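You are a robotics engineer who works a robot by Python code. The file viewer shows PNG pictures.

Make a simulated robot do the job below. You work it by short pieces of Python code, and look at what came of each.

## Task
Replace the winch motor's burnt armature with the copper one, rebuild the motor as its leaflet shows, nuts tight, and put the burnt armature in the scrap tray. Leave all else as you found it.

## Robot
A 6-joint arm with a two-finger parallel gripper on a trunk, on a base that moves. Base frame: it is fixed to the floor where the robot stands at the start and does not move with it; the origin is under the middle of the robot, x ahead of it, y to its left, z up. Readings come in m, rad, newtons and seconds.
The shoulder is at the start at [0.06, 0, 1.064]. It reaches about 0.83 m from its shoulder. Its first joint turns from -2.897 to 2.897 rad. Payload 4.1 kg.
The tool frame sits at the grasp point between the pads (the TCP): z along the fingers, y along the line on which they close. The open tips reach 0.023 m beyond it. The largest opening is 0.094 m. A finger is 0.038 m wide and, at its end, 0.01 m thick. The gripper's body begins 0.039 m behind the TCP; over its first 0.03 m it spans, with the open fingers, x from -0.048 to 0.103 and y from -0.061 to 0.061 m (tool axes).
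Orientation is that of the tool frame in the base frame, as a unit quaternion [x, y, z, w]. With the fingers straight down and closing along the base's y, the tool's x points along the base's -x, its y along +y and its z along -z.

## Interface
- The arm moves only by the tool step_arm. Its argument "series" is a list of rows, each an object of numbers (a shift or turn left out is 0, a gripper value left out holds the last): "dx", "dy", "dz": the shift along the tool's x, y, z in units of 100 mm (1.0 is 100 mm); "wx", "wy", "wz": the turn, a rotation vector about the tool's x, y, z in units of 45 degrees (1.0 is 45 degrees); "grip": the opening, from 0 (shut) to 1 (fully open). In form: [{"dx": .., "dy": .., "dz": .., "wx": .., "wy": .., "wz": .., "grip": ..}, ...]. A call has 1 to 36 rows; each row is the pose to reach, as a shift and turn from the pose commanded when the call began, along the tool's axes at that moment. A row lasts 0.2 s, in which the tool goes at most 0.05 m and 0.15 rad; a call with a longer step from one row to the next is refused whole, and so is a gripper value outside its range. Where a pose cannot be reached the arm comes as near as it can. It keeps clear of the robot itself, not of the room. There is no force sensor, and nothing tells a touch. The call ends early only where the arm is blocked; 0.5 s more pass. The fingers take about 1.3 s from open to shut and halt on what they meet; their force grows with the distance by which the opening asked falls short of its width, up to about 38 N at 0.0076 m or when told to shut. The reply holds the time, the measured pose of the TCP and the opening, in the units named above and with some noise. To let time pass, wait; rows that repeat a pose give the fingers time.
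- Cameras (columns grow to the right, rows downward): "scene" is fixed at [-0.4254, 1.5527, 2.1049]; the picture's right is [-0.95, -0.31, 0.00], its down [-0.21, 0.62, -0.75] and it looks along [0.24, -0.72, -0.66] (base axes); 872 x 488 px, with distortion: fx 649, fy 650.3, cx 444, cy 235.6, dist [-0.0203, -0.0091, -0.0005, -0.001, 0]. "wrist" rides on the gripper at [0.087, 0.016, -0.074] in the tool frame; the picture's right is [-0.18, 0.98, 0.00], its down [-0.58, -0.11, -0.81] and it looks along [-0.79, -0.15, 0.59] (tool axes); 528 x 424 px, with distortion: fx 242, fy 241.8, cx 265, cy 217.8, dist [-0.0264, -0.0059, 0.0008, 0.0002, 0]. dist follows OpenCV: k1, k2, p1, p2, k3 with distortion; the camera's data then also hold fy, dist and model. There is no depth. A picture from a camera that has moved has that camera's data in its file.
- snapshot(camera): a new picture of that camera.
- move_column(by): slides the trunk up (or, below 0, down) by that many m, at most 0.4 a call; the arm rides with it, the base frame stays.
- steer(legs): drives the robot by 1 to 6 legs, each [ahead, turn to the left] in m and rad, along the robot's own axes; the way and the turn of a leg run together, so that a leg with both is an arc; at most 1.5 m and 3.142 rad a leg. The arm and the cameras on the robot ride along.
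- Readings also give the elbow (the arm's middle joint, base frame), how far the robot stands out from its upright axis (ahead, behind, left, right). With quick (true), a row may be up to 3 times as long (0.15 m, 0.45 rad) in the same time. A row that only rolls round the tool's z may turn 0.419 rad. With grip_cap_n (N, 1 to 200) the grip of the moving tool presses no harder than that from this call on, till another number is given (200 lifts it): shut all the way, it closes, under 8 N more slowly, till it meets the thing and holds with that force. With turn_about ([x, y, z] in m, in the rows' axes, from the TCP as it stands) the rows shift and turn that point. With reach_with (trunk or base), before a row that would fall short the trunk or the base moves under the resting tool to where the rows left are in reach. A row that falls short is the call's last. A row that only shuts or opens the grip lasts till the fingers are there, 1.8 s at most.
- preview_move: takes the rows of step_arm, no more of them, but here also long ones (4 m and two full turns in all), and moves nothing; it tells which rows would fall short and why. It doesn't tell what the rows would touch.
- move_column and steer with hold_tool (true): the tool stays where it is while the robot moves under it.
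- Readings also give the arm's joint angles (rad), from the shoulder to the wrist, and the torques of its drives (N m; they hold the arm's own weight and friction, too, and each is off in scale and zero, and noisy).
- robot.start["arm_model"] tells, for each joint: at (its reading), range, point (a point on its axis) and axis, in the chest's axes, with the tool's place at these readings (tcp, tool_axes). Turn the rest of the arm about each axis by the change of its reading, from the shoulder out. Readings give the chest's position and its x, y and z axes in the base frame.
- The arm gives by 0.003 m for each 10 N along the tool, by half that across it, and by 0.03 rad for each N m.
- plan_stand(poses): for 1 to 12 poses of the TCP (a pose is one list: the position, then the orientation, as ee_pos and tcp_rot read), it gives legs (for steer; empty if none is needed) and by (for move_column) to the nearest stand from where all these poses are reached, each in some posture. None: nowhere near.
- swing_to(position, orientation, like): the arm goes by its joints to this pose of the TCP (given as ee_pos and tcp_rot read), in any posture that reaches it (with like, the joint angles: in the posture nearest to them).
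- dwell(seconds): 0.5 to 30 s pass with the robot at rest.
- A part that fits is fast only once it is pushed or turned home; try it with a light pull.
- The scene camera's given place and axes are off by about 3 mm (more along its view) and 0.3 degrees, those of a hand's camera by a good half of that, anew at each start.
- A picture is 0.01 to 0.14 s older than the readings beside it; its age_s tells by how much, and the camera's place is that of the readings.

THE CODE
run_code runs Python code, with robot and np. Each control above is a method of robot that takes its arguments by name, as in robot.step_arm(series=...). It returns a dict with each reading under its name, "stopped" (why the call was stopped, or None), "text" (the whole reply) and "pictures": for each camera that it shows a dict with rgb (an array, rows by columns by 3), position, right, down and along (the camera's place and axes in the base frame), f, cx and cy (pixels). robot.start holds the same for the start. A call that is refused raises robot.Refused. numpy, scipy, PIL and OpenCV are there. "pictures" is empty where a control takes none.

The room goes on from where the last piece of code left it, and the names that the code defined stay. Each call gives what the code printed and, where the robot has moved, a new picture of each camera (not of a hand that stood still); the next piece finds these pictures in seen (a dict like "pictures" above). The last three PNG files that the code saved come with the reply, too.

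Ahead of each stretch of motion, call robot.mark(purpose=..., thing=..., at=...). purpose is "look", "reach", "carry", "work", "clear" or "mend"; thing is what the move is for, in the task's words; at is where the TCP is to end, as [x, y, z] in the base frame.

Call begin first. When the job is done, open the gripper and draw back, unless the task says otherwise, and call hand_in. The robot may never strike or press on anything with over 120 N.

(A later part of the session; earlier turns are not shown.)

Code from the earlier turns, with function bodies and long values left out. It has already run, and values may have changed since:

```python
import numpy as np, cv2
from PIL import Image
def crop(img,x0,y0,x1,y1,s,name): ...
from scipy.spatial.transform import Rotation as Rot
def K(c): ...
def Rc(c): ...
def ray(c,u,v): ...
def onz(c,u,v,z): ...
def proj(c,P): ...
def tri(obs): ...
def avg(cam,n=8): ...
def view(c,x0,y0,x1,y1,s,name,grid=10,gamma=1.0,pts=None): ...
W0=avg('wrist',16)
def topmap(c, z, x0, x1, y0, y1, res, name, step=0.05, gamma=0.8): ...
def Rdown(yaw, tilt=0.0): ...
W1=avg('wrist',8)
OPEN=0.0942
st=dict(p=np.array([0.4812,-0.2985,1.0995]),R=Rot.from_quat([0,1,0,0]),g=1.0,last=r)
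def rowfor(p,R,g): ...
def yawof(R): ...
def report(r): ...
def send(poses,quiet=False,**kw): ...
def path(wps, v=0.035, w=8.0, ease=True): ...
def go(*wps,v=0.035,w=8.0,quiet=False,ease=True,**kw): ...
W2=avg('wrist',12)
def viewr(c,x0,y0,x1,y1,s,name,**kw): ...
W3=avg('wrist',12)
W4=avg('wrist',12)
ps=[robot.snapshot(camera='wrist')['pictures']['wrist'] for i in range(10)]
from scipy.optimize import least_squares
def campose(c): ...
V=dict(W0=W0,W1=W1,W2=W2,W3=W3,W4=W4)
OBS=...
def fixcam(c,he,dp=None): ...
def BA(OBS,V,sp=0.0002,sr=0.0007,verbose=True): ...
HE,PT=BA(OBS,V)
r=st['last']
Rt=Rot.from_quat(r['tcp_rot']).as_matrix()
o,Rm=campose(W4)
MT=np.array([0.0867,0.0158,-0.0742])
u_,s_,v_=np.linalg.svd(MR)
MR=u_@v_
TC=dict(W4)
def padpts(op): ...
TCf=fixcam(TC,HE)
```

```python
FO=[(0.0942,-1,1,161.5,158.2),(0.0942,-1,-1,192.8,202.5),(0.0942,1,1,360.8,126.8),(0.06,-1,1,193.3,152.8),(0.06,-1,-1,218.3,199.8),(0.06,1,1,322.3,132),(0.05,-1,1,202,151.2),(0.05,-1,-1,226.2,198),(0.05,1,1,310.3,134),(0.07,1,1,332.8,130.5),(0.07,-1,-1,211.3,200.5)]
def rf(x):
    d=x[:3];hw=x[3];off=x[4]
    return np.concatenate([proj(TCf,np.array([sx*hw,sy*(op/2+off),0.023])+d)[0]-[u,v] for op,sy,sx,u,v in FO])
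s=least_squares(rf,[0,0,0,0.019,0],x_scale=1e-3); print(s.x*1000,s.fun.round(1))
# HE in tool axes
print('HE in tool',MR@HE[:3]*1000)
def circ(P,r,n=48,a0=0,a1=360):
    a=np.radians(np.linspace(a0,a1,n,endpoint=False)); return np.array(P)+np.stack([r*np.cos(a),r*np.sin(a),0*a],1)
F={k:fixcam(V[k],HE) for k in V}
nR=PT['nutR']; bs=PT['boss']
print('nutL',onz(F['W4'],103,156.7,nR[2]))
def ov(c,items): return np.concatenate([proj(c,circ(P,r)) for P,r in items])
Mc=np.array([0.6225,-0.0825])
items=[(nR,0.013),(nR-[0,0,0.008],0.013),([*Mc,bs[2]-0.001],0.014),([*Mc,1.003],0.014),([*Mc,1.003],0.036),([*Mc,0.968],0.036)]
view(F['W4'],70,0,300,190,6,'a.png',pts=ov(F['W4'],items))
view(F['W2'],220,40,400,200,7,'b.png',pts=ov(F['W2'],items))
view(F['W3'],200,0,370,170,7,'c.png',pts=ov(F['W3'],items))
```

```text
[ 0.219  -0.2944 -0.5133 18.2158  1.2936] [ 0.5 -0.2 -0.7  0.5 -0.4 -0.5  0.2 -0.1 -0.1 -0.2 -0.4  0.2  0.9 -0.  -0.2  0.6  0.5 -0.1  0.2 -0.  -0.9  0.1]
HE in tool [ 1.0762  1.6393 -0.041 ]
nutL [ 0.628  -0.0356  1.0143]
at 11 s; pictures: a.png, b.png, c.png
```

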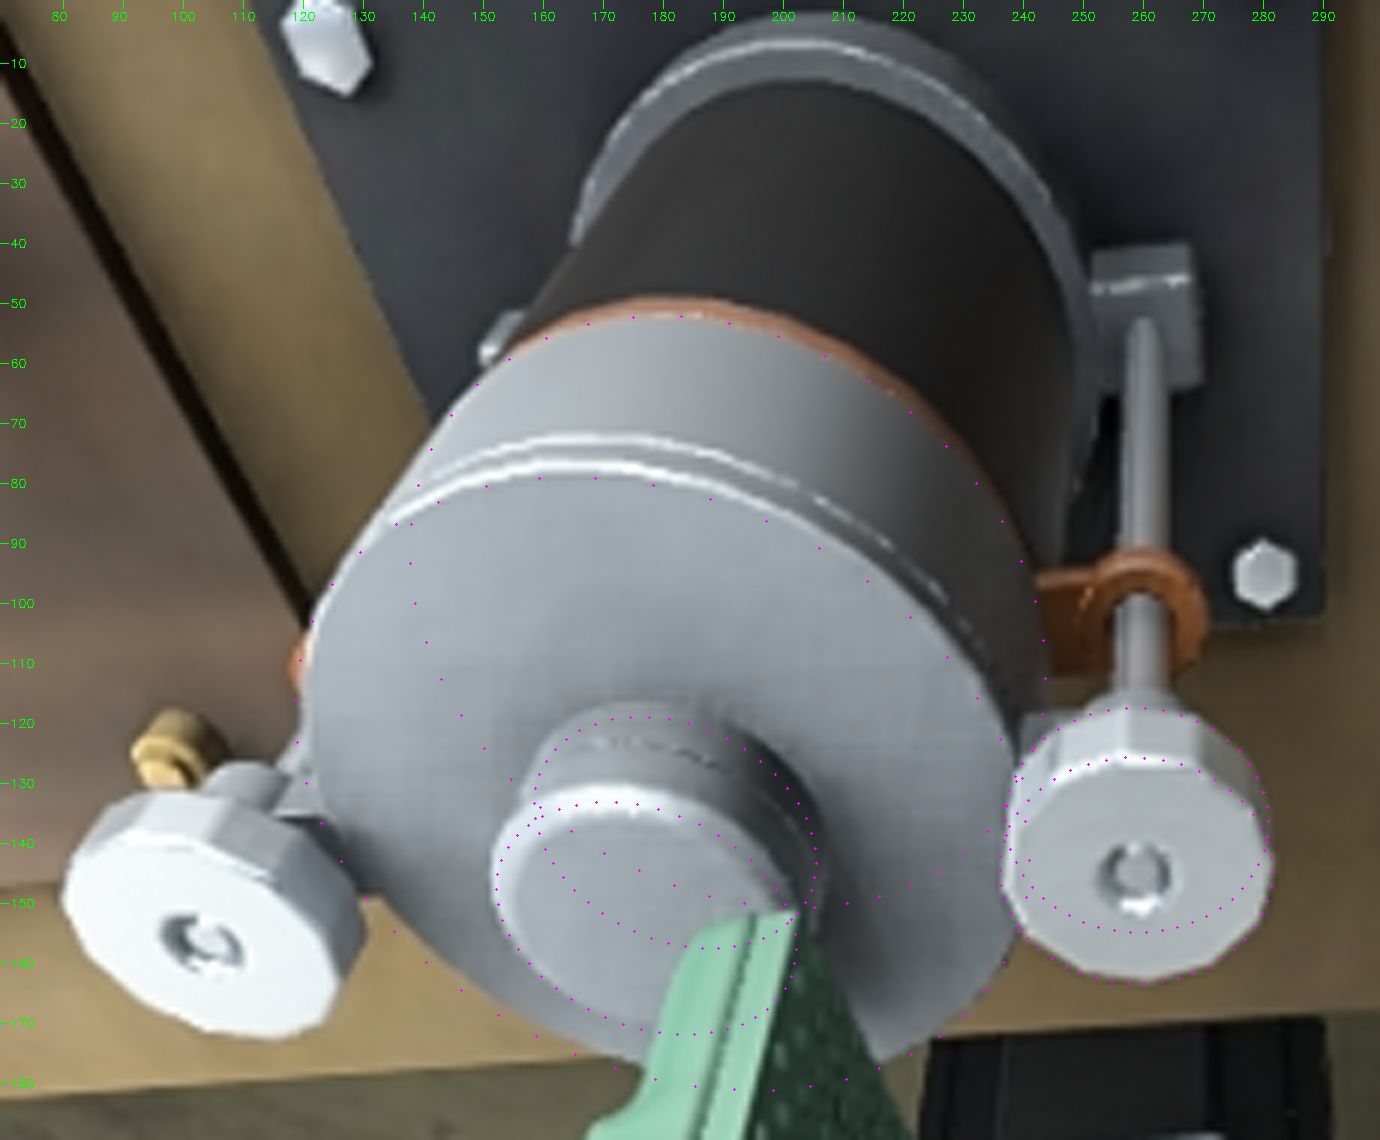

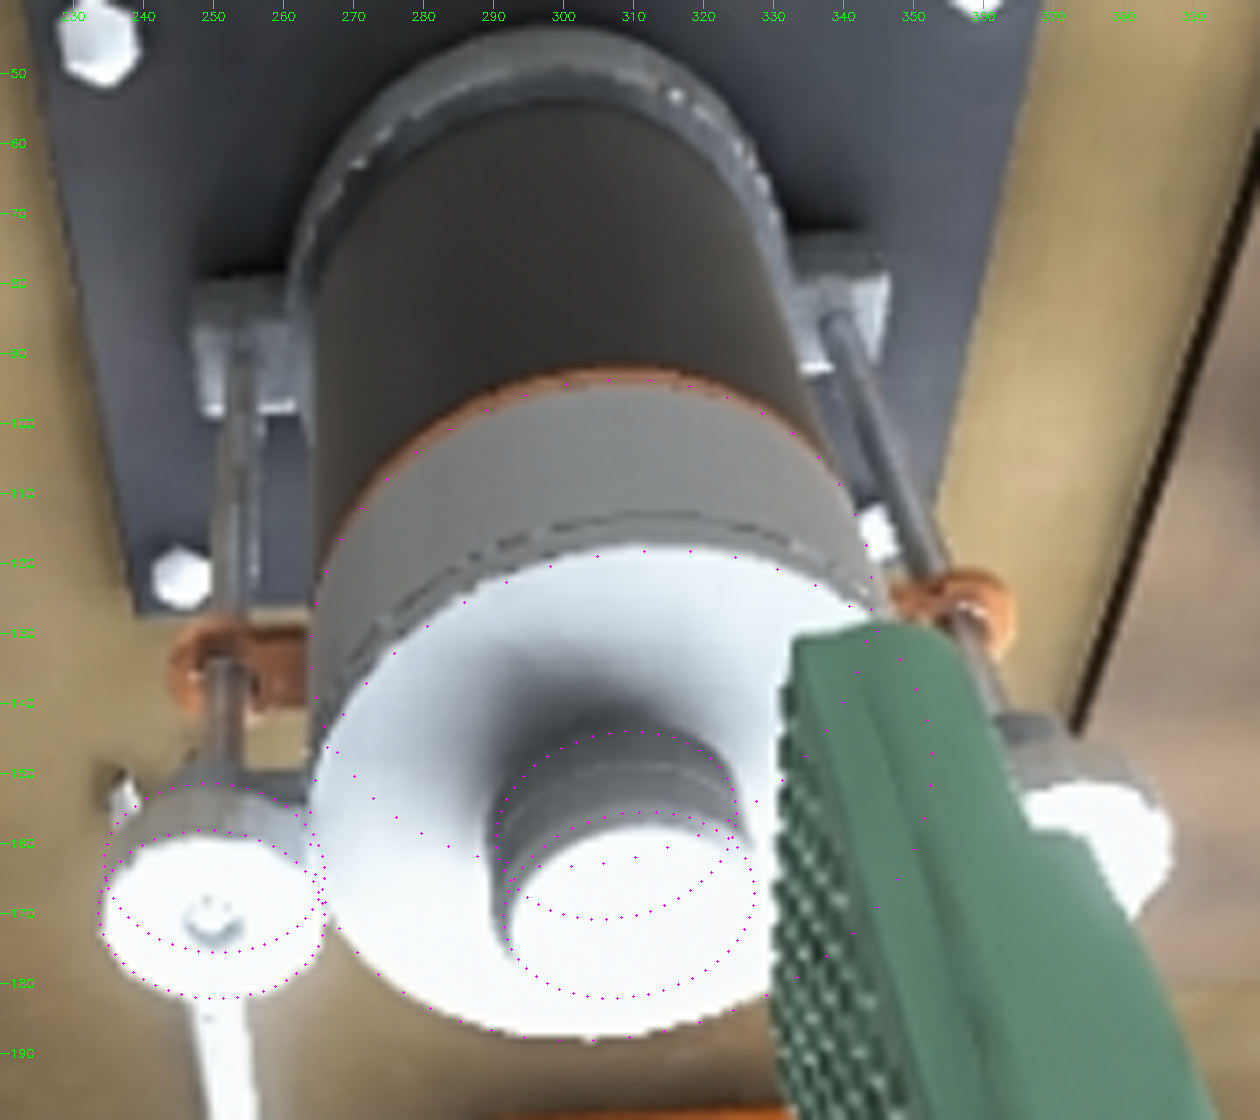

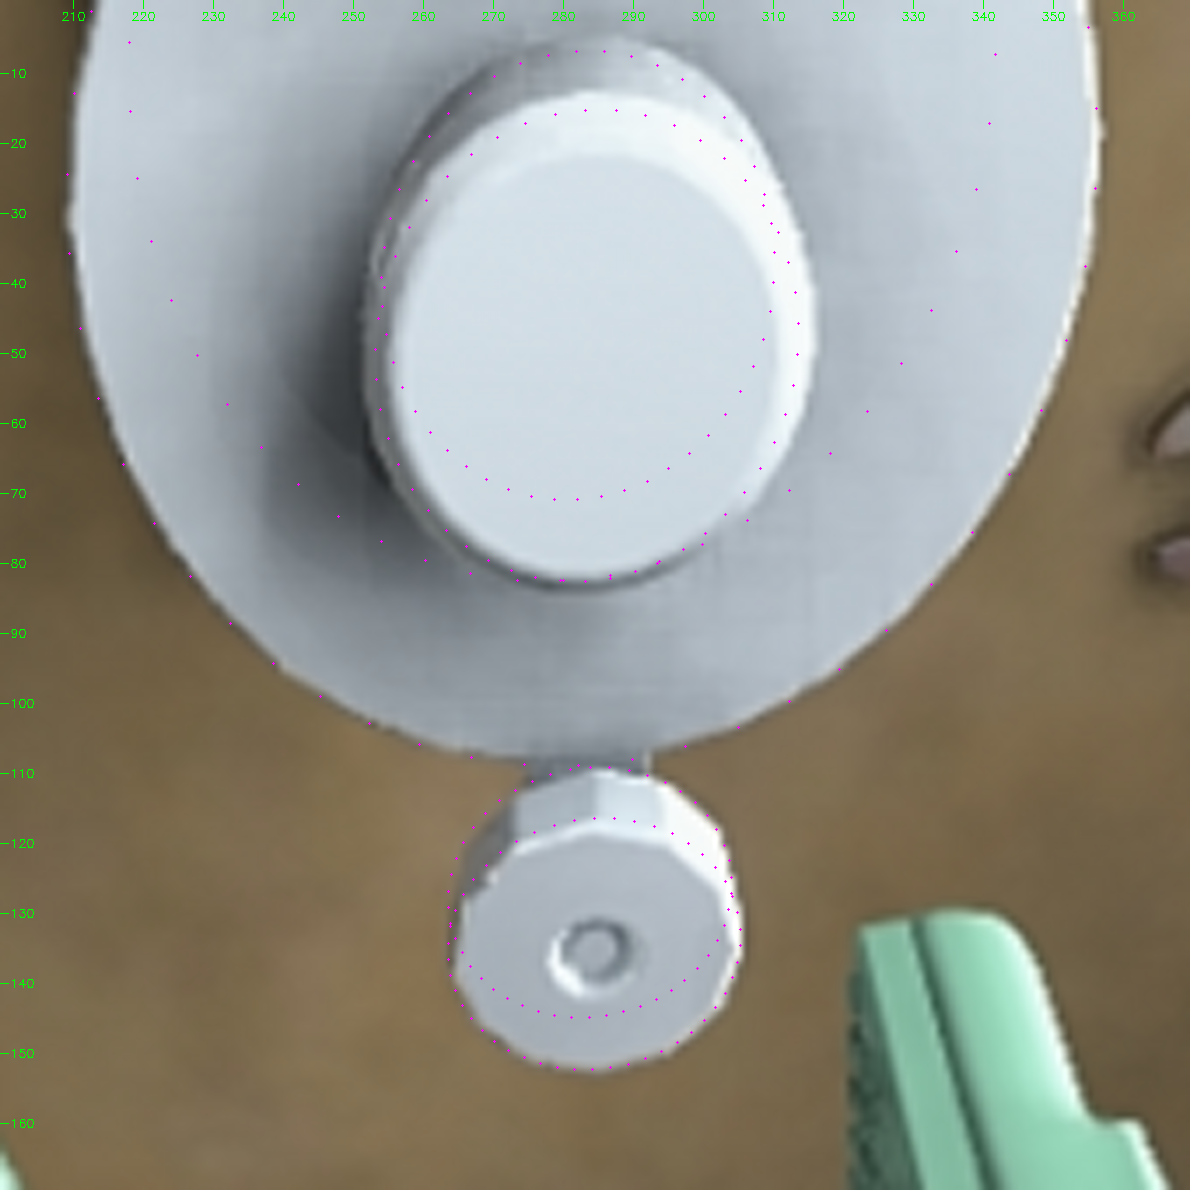

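```python
def tcp(c):
    o,Rm=campose(c); Rt=Rm@MR.T; return o-Rt@MT,Rot.from_matrix(Rt)
for n,p,yw in [('W2',[0.575,-0.11,1.085],0),('W3',[0.605,-0.125,1.07],-90),('W4',[0.615,-0.131,1.055],-180)]:
    P,R=tcp(V[n]); print(n,((P-p)*1000).round(2),np.degrees((R*Rdown(yw).inv()).as_rotvec()).round(2))
for uv in [(281.5,143.5),(236.7,147.5),(256,125.5),(270.5,160.3),(260.5,163),(278,134),(241,155)]:
    d=onz(F['W4'],*uv,nR[2]-0.0005)-nR; print(round(np.hypot(*d[:2])*1000,1),round(np.degrees(np.arctan2(d[1],d[0]))%30,1))
def look(n=6,name=None):
    c=avg('wrist',n); P,R=tcp(c)
    f=fixcam(c,HE); f['tcp']=P; f['R']=R; f['raw']=c
    print('   true tcp',P,'err mm',((P-st['p'])*1000).round(2),'rot',np.degrees((R*st['R'].inv()).as_rotvec()).round(2))
    if name: F[name]=f; V[name]=c
    return f
def grip(op,quiet=False,**kw):
    return send([(st['p'],st['R'],min(1,op/OPEN))],quiet=quiet,**kw)
robot.mark(purpose='reach',thing='right nut',at=[0.6172,-0.1296,1.0288])
r=go(([0.6172,-0.1296,1.046],-172,0,0.034),([0.6172,-0.1296,1.0288],-172,0,0.032),v=0.012)
f=look(name='n1a')
view(f,170,100,370,250,6,'a.png',pts=ov(f,[(nR,0.013)]))
```

```text
W2 [-0.36  0.23  1.05] [-0.19  0.   -0.22]
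W3 [-0.31 -0.67  0.45] [-0.    0.15 -0.14]
W4 [-0.33 -0.46  0.37] [-0.21  0.02  0.  ]
13.0 24.9
13.0 25.6
12.9 25.1
13.0 21.2
13.2 22.5
13.1 24.6
12.9 21.7
t 11.8 pos [ 0.6172 -0.1294  1.028 ] err mm [ 0.   0.2 -0.8] rot err deg [-0.22 -0.13 -0.2 ] yaw -172.2 open 0.0325 
   q [0.347, 0.152, 0.0, 2.025, -0.003, 0.963, 2.66] tq [0.56, -10.72, -0.49, -6.66, 0.03, -0.01, -0.16]
   true tcp [ 0.6172 -0.1309  1.0276] err mm [ 0.03 -1.28 -1.17] rot [-0.    0.02 -0.22]
at 12 s; pictures: scene, wrist, a.png
```

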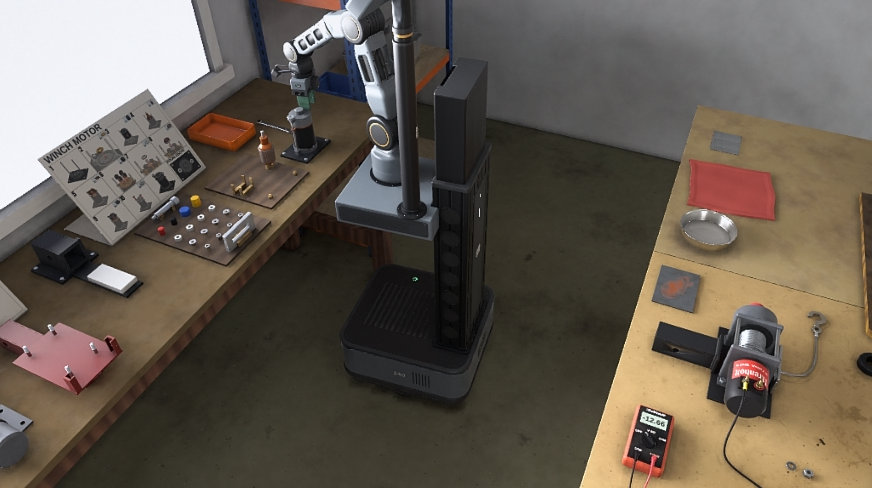

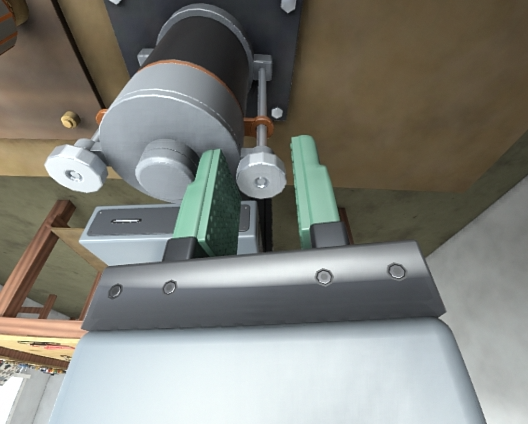

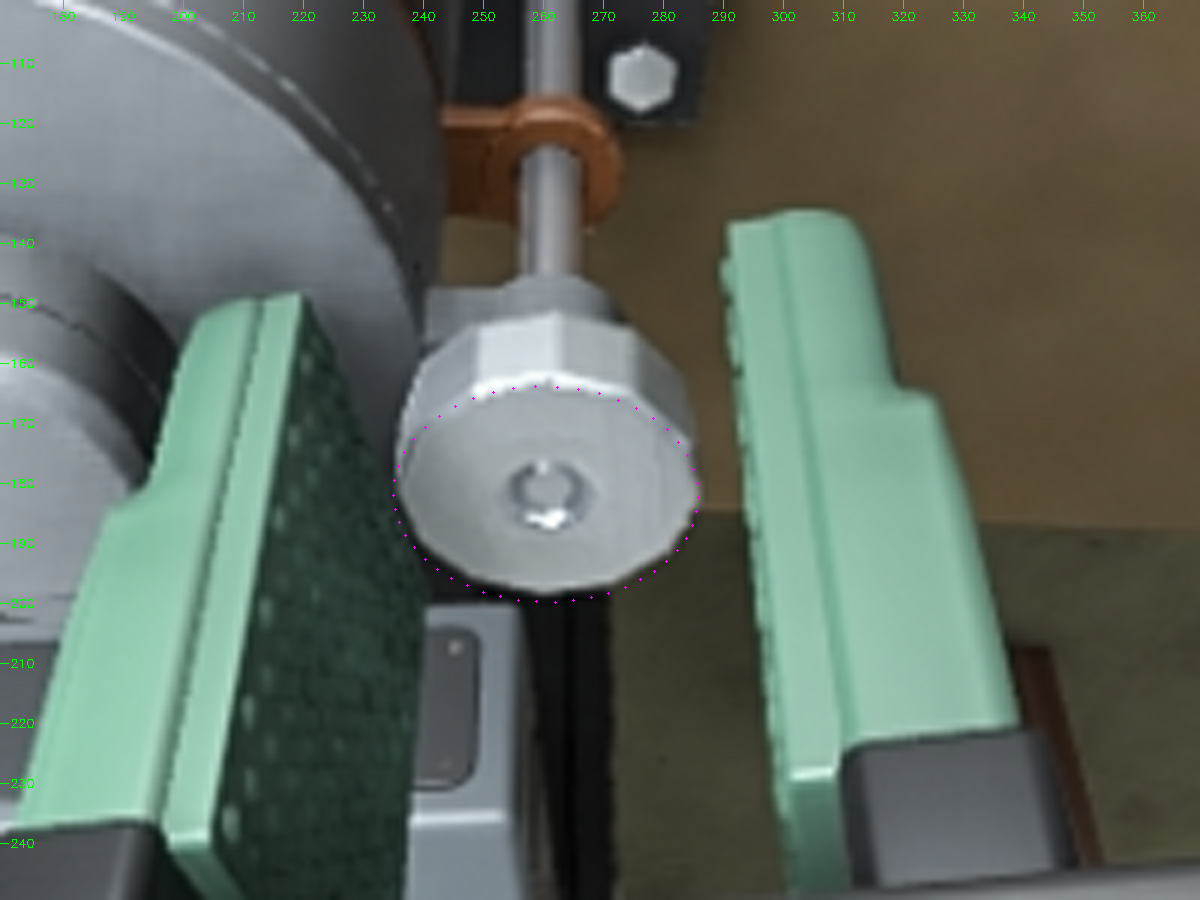

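```python
def intool(u,v,z): return onz(TCf,u,v,z)
print(intool(260.7,181,0.0139)*1000)
robot.mark(purpose='work',thing='right nut',at=[0.6172,-0.1296,1.030])
r=grip(0)
r=go(([0.6172,-0.1293,1.029],-127),w=12,ease=False)
f=look(name='n1b')
view(f,170,100,370,250,6,'a.png',pts=ov(f,[(nR,0.013)]))
```

```text
[ 1.259  -0.9558 13.9   ]
t 12.5 pos [ 0.6164 -0.1292  1.0284] err mm [-0.8  0.4 -0.4] rot err deg [-0.22 -0.13 -0.2 ] yaw -172.2 open 0.0237 
   q [0.347, 0.152, 0.0, 2.026, -0.002, 0.965, 2.658] tq [0.9, -9.95, -0.48, -7.25, -0.35, -0.17, -0.11]
t 14.1 pos [ 0.6165 -0.1295  1.0285] err mm [-0.7 -0.2 -0.5] rot err deg [ 0.05 -0.1   0.13] yaw -126.9 open 0.0237 
   q [0.347, 0.15, 0.0, 2.025, 0.0, 0.965, 1.868] tq [0.43, -10.96, -0.53, -7.83, 0.29, 0.15, -0.18]
   true tcp [ 0.6183 -0.1291  1.0286] err mm [ 1.05  0.16 -0.45] rot [-0.02  0.02  0.17]
at 14 s; pictures: scene, wrist, a.png
```

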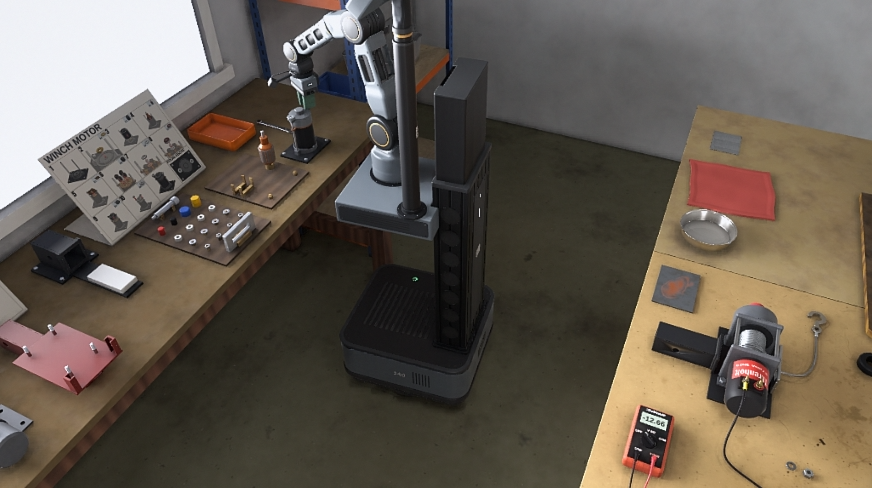

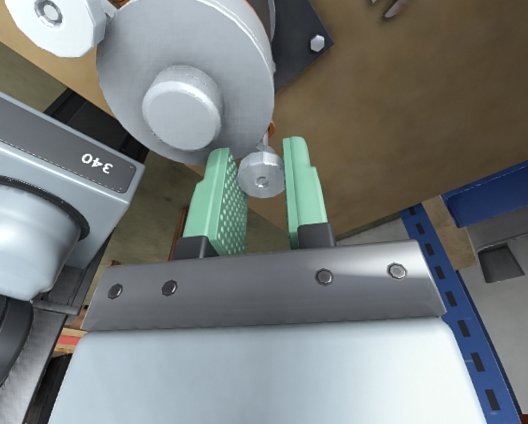

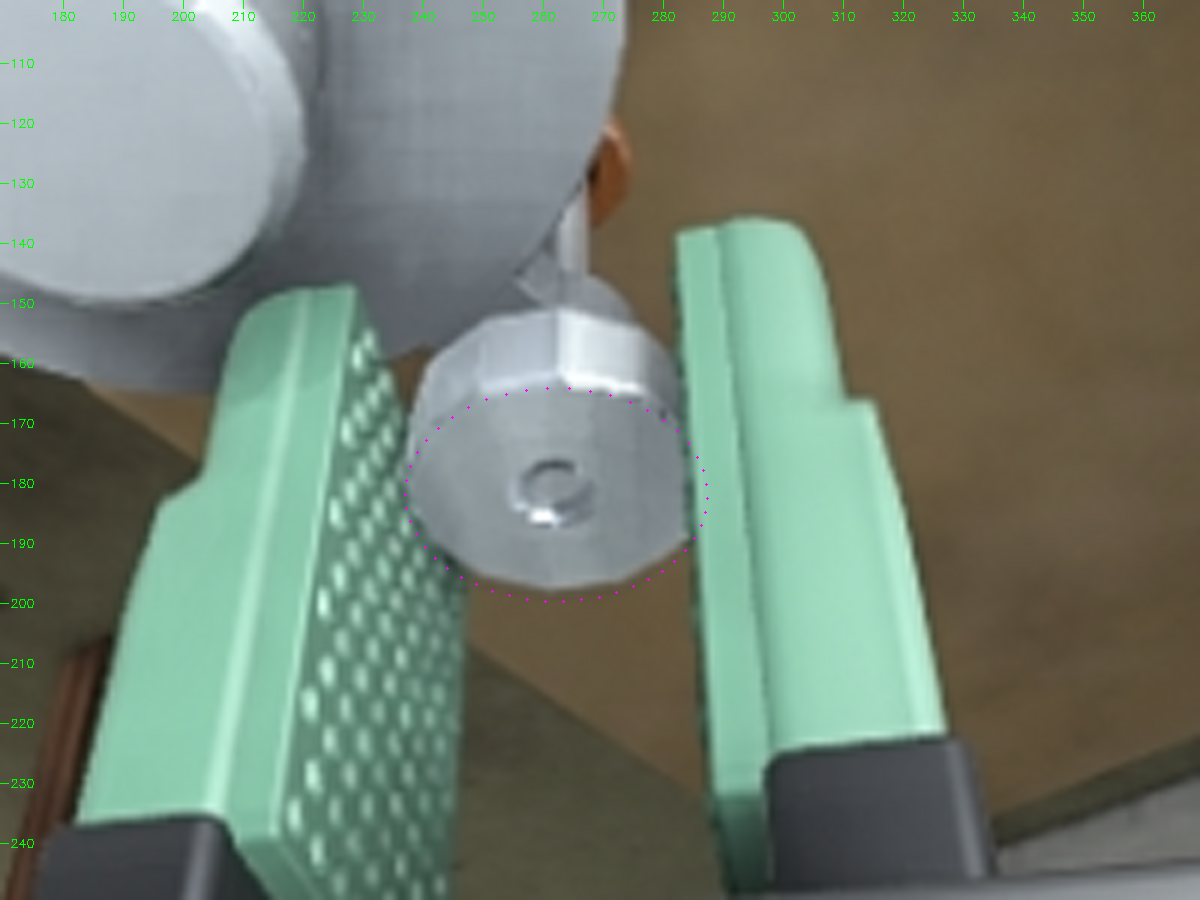

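```python
r=go(([0.6172,-0.1295,1.0295],8),w=20)
f=look(name='n1c')
view(f,170,100,370,250,6,'a.png',pts=ov(f,[(nR,0.013)]))
r=go(([0.6172,-0.1295,1.0305],143),w=20)
f=look(name='n1d')
view(f,170,100,370,250,6,'b.png',pts=ov(f,[(nR,0.013)]))
Image.fromarray(cv2.resize(F['n1c']['rgb'][::-1,::-1],None,fx=2.5,fy=2.5,interpolation=cv2.INTER_CUBIC)).save('c.png')
```

```text
t 16.1 pos [ 0.618  -0.1295  1.0295] err mm [0.8 0.  0. ] rot err deg [0.   0.   0.15] yaw 8.1 open 0.0237 
   q [0.347, 0.152, 0.0, 2.023, 0.002, 0.967, -0.49] tq [0.81, -11.84, -0.39, -7.96, -0.34, 0.32, -0.19]
   true tcp [ 0.6175 -0.1292  1.0295] err mm [ 0.34  0.32 -0.02] rot [-0.04 -0.06  0.17]
t 18.1 pos [ 0.6165 -0.1288  1.0287] err mm [-0.7  0.7 -1.8] rot err deg [-0.   -0.    0.28] yaw 143.3 open 0.0237 
   q [0.347, 0.148, 0.0, 2.025, 0.0, 0.969, -2.847] tq [0.08, -12.65, -0.55, -8.55, -0.2, -0.28, -0.16]
   true tcp [ 0.6167 -0.1289  1.029 ] err mm [-0.47  0.55 -1.49] rot [0.11 0.1  0.27]
at 18 s; pictures: scene, wrist, a.png, b.png, c.png
```

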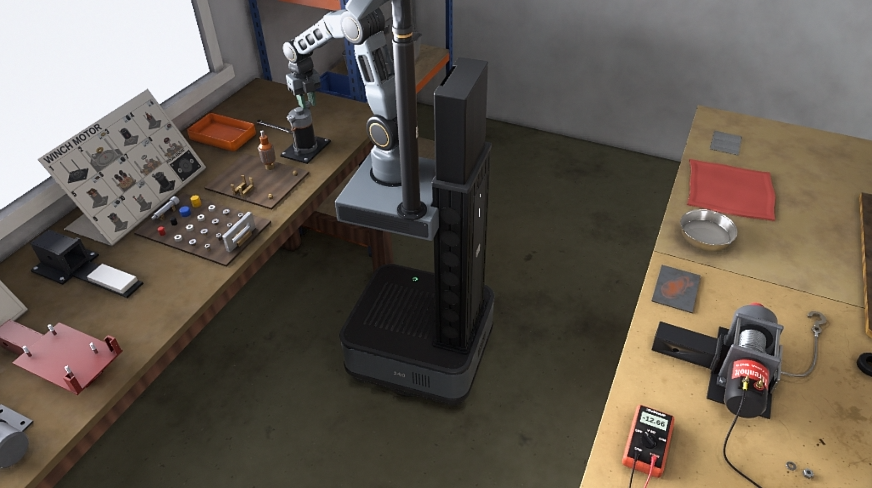

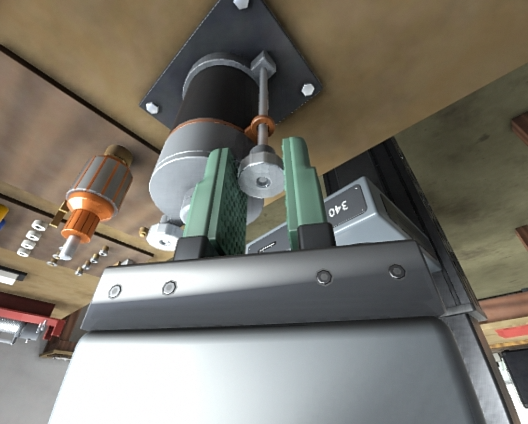

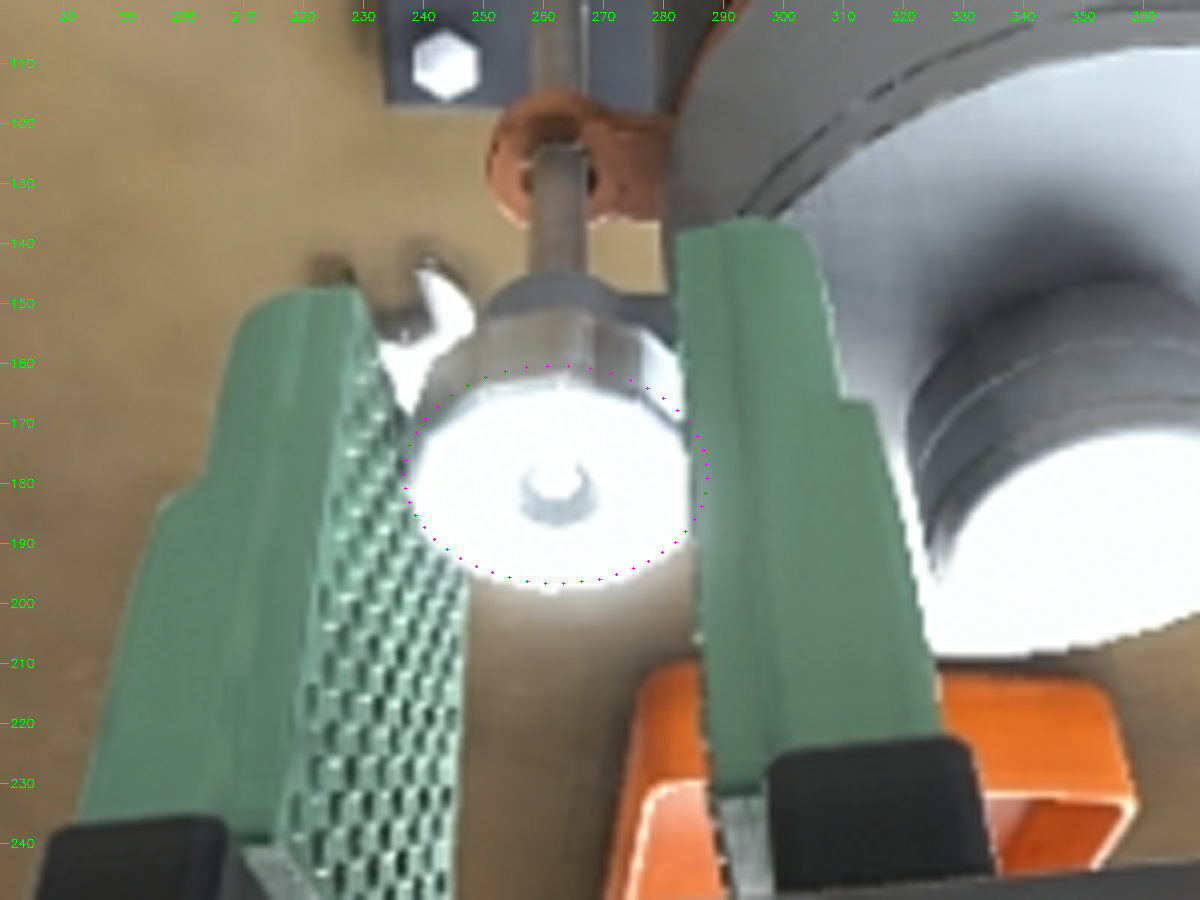

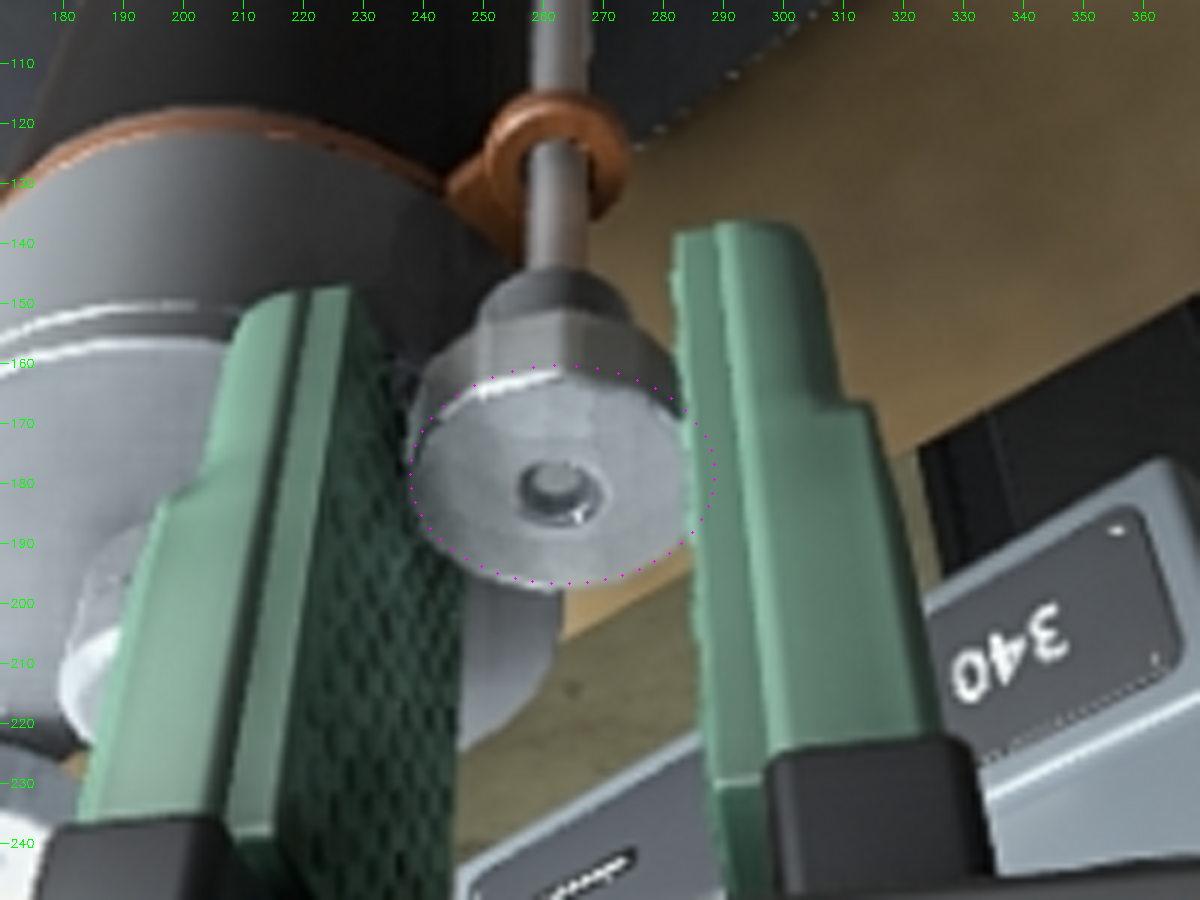

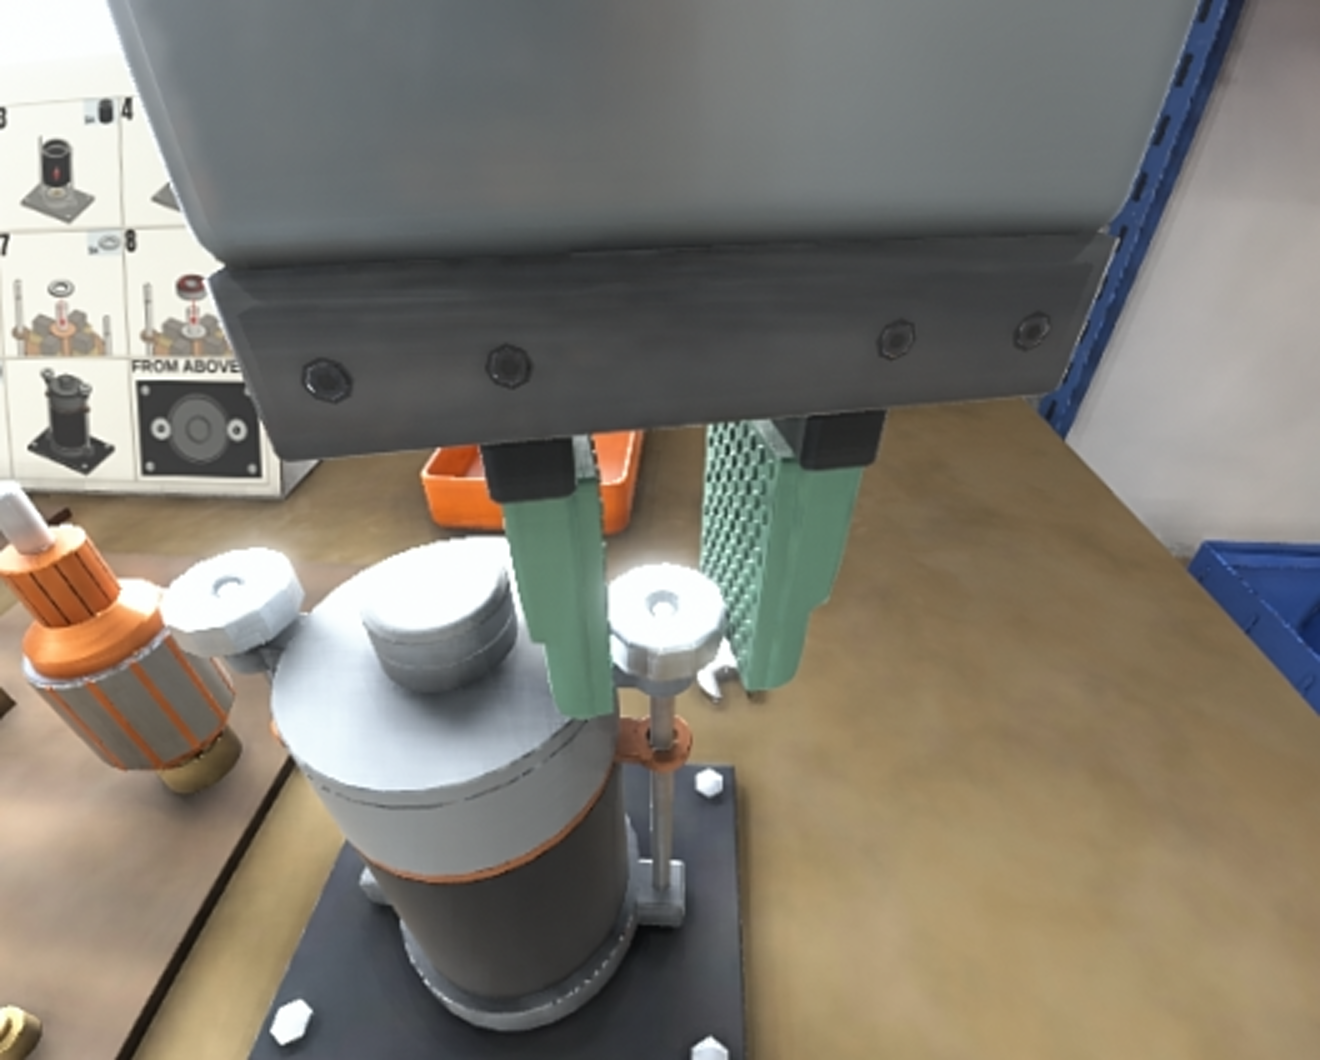

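```python
def nutz(f,P,uv): # height of the nut's top from its centre pixel
    o,d=ray(f,*uv); t=((np.array(P[:2])-o[:2])@d[:2])/(d[:2]@d[:2]); return (o+t*d)[2]
AX=np.array([np.cos(np.radians(83.45)),np.sin(np.radians(83.45)),0])
def unstroke(P,z,y0,y1,away,lead=0.0024,name=None):
    grip(0.030,quiet=True)
    go(([P[0]+away[0],P[1]+away[1],z],y0),w=22,quiet=True)
    r=send([(np.array([P[0],P[1],z]),st['R'],st['g']),(np.array([P[0],P[1],z]),st['R'],0)],quiet=True)
    print('grip',r['opening'],r['ee_pos'],r['joint torques'])
    r=go(([P[0],P[1],z+lead],y1),w=22)
    return look(name=name)
PR=np.array([0.6172,-0.1294])
robot.mark(purpose='work',thing='right nut',at=[0.6172,-0.1294,1.031])
f=unstroke(PR,1.0292,-187,143,-0.0004*AX,name='n1e')
view(f,200,110,330,220,8,'a.png',pts=ov(f,[(nR,0.013)]))
```

```text
grip 0.024 [0.6173, -0.1294, 1.029] [0.65, -10.38, -0.41, -6.64, -0.24, -0.21, -0.22]
t 29.2 pos [ 0.6177 -0.1292  1.0311] err mm [ 0.5  0.2 -0.5] rot err deg [ 0.11 -0.04  0.17] yaw 143.2 open 0.0241 
   q [0.347, 0.148, 0.0, 2.023, 0.002, 0.97, -2.848] tq [0.37, -12.69, -0.47, -8.72, 0.07, -0.31, -0.2]
   true tcp [ 0.6154 -0.1302  1.0304] err mm [-1.82 -0.85 -1.23] rot [0.18 0.07 0.26]
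at 29 s; pictures: scene, wrist, a.png
```

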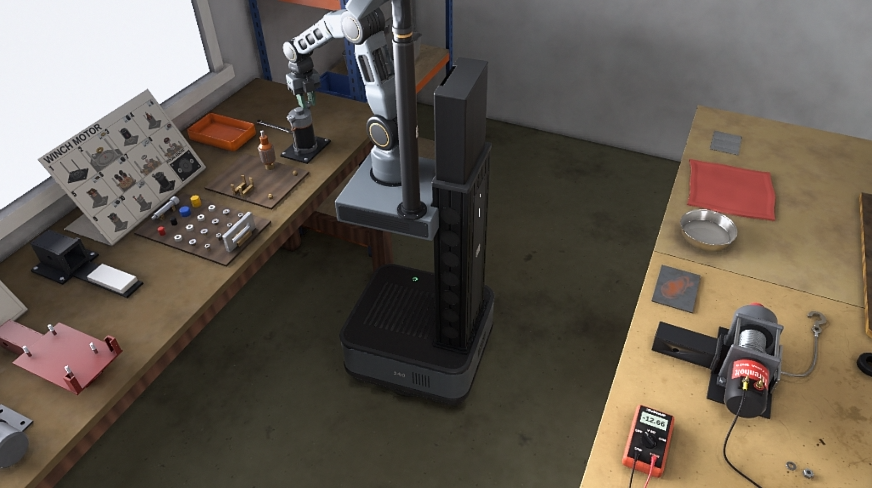

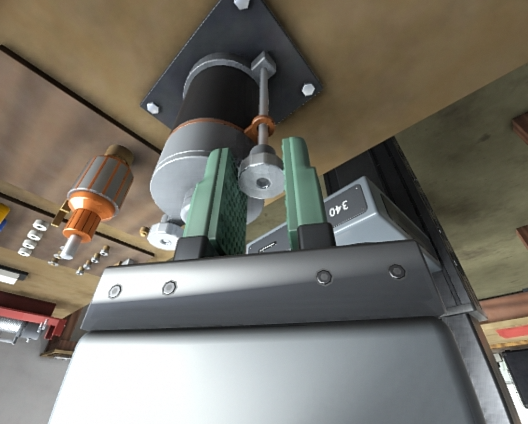

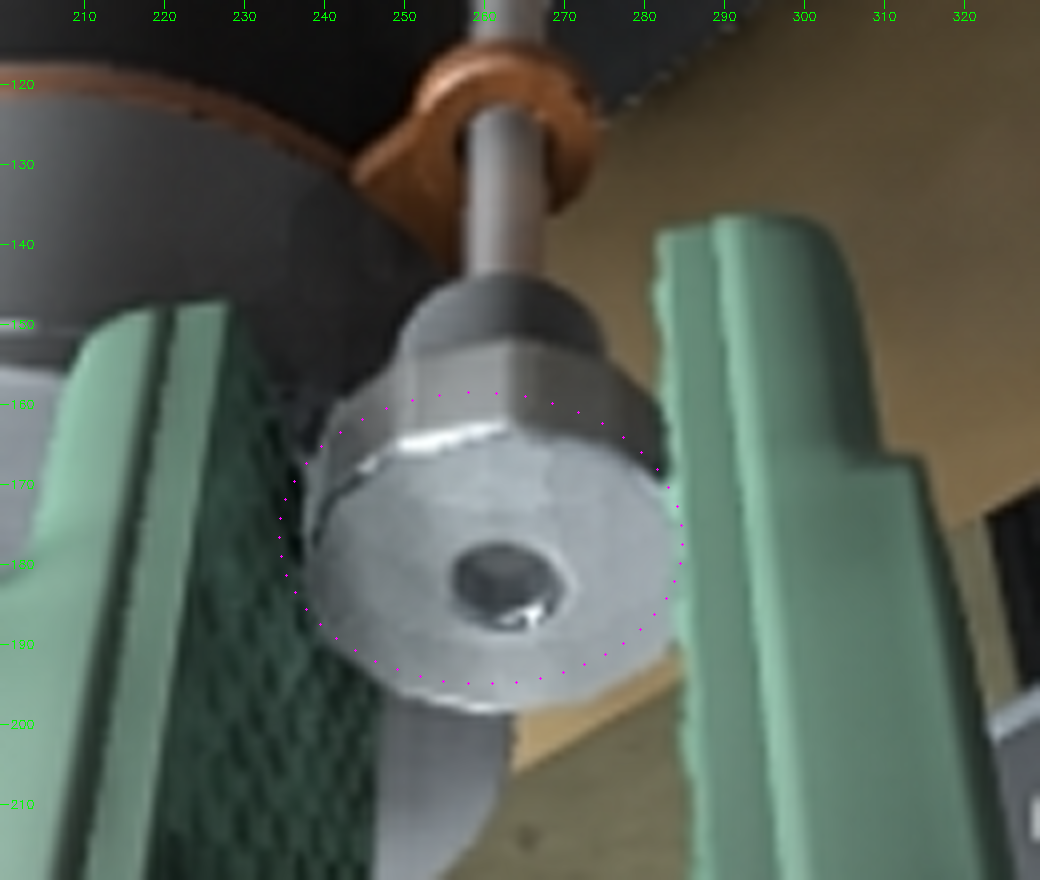

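```python
def gray(f): return cv2.cvtColor(f['rgb'],cv2.COLOR_RGB2GRAY).astype(np.float32)
def shift(fa,fb,u,v,h=10):
    p,ok,e=cv2.calcOpticalFlowPyrLK(gray(fa).astype(np.uint8),gray(fb).astype(np.uint8),np.float32([[[u,v]]]),None,winSize=(2*h+1,2*h+1),maxLevel=1,criteria=(3,50,0.001))
    return (p[0,0]-[u,v]).round(2)
for n,uv in dict(bolt1=(152,107),bolt2=(308,90),ear=(262,120),capedge=(180,155),nutL=(163,236),nut=(262,190),fing=(295,140),foot=(262,62)).items():
    print(n,shift(F['n1d'],F['n1e'],*uv,h=8))
view(F['n1d'],200,110,330,220,8,'a.png')
```

```text
bolt1 [0.79 0.05]
bolt2 [ 0.3 -0. ]
ear [ 0.31 -0.11]
capedge [ 0.73 -0.28]
nutL [ 0.83 -0.64]
nut [0.12 0.8 ]
fing [-0.03 -0.15]
foot [0.44 0.11]
at 29 s; pictures: a.png
```

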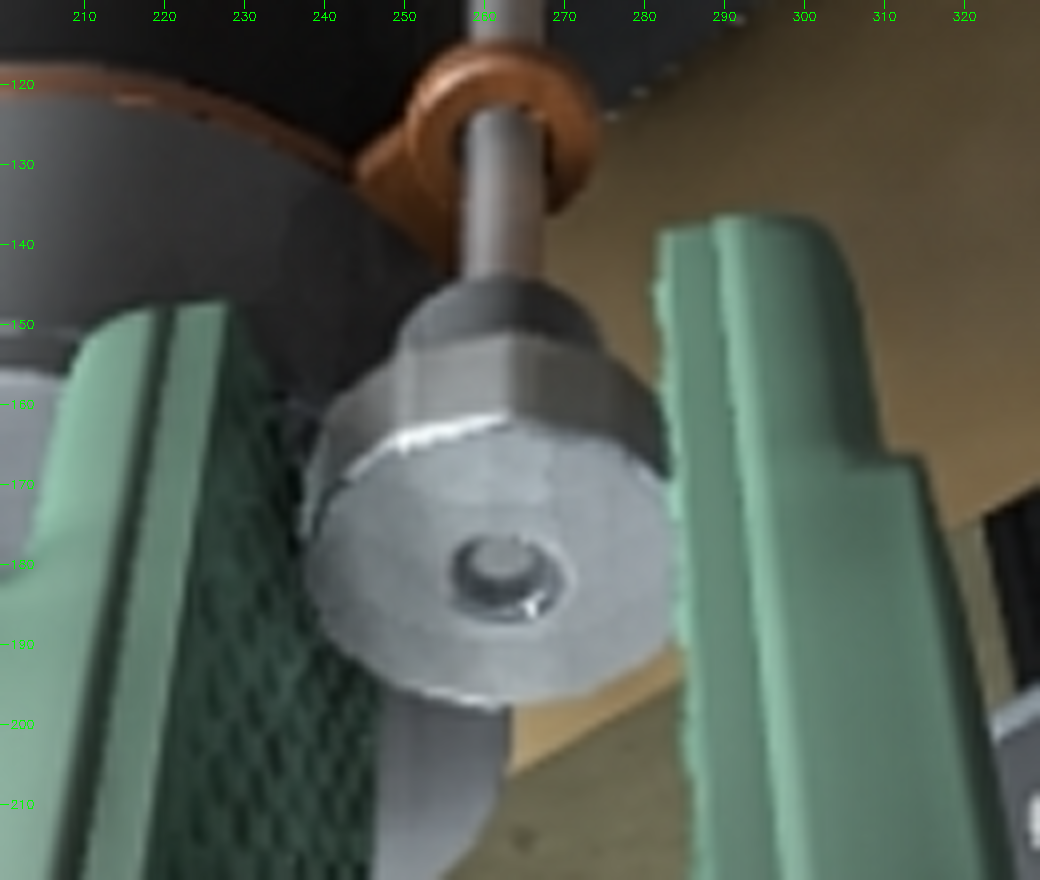

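```python
def movecam(f,x):
    g=dict(f); c=f['tcp'] if 'tcp' in f else f['position']
    Rr=Rot.from_rotvec(x[3:6])
    g['position']=c+Rr.apply(f['position']-c)+x[:3]
    for k in ['right','down','along']: g[k]=Rr.apply(f[k])
    if 'tcp' in f: g['tcp']=f['tcp']+x[:3]; g['R']=Rr*f['R']
    return g
def pnp(f,P,uv,sp=0.0008,sr=0.002,px=0.3):
    P=np.array(P);uv=np.array(uv)
    s=least_squares(lambda x:np.r_[((proj(movecam(f,x),P)-uv)/px).ravel(),x[:3]/sp,x[3:]/sr],np.zeros(6),x_scale=1e-3,loss='soft_l1')
    g=movecam(f,s.x); g['res']=(proj(g,P)-uv); g['dx']=s.x
    return g
def nutrise(ref,f,feats,P,z0):
    P3=[onz(ref,u,v,z) for u,v,z in feats]
    uv=[np.array([u,v])+shift(ref,f,u,v,8) for u,v,z in feats]
    g=pnp(f,P3,uv)
    c0=proj(ref,[P[0],P[1],z0])[0]
    d=shift(ref,f,c0[0],c0[1]+11,5)
    return (nutz(g,P,c0+d)-z0)*1000,(g['tcp'][2]-ref['tcp'][2])*1000,d
featsR=[(152,107,.872),(308,90,.872),(262,120,.968),(163,236,1.014),(262,62,.882),(68,250,1.008),(240,5,.872)]
print(nutrise(F['n1d'],F['n1e'],featsR,PR,1.0152))
prev=F['n1e']; zc=1.0300; zn=1.016
for i in range(3):
    f=unstroke(PR,zc,-187,143,-0.0004*AX,lead=0.0026)
    rise,dh,d=nutrise(prev,f,featsR,PR,zn); print('stroke',i+3,'rise',rise,'hand',dh,d)
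    prev=f; zn+=rise/1000; zc+=0.00085
    view(f,200,110,330,220,8,'abc'[i]+'.png')
    if rise>1.5 or rise<0.3: break
```

```text
(np.float64(0.9596629017081248), np.float64(0.8203188765505409), array([-0.34,  0.91]))
grip 0.024 [0.6177, -0.129, 1.0306] [0.59, -10.13, -0.54, -6.85, 0.01, -0.04, -0.2]
t 39.8 pos [ 0.6177 -0.1298  1.0317] err mm [ 0.5 -0.4 -0.9] rot err deg [-0.   -0.   -0.09] yaw 142.9 open 0.024 
   q [0.347, 0.148, 0.0, 2.021, 0.0, 0.974, -2.845] tq [0.47, -13.52, -0.47, -9.7, -0.01, -0.28, -0.21]
   true tcp [ 0.6172 -0.1294  1.0312] err mm [-0.03 -0.05 -1.36] rot [ 0.07 -0.03  0.12]
stroke 3 rise 0.995833616055819 hand 0.9911041590582315 [0.09 0.24]
grip 0.0243 [0.6175, -0.1286, 1.0311] [0.12, -10.2, -0.56, -6.7, -0.08, -0.07, -0.2]
t 50.3 pos [ 0.6167 -0.1288  1.0313] err mm [-0.5  0.6 -2.1] rot err deg [ 0.11 -0.04  0.02] yaw 143.0 open 0.0243 
   q [0.347, 0.147, 0.0, 2.019, 0.002, 0.976, -2.843] tq [0.14, -12.38, -0.25, -8.98, 0.03, -0.19, -0.17]
   true tcp [ 0.6161 -0.1298  1.032 ] err mm [-1.13 -0.38 -1.47] rot [0.24 0.01 0.07]
stroke 4 rise 0.79324870627695 hand 0.7355026658348862 [-0.16 -0.25]
grip 0.0237 [0.6174, -0.1296, 1.0303] [0.79, -9.84, -0.54, -7.13, -0.17, -0.1, -0.19]
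t 60.5 pos [ 0.6177 -0.1296  1.0339] err mm [ 0.5 -0.2 -0.4] rot err deg [ 0.18 -0.18  0.02] yaw 143.0 open 0.0237 
   q [0.349, 0.143, 0.0, 2.016, 0.003, 0.981, -2.847] tq [-0.14, -9.5, -0.38, -7.19, -0.05, 0.03, -0.19]
   true tcp [ 0.6178 -0.1303  1.035 ] err mm [ 0.64 -0.95  0.69] rot [ 0.2  -0.13  0.01]
stroke 5 rise 2.1822822415986654 hand 2.351107143917064 [0.43 0.4 ]
at 60 s; pictures: scene, wrist, a.png, b.png, c.png
```

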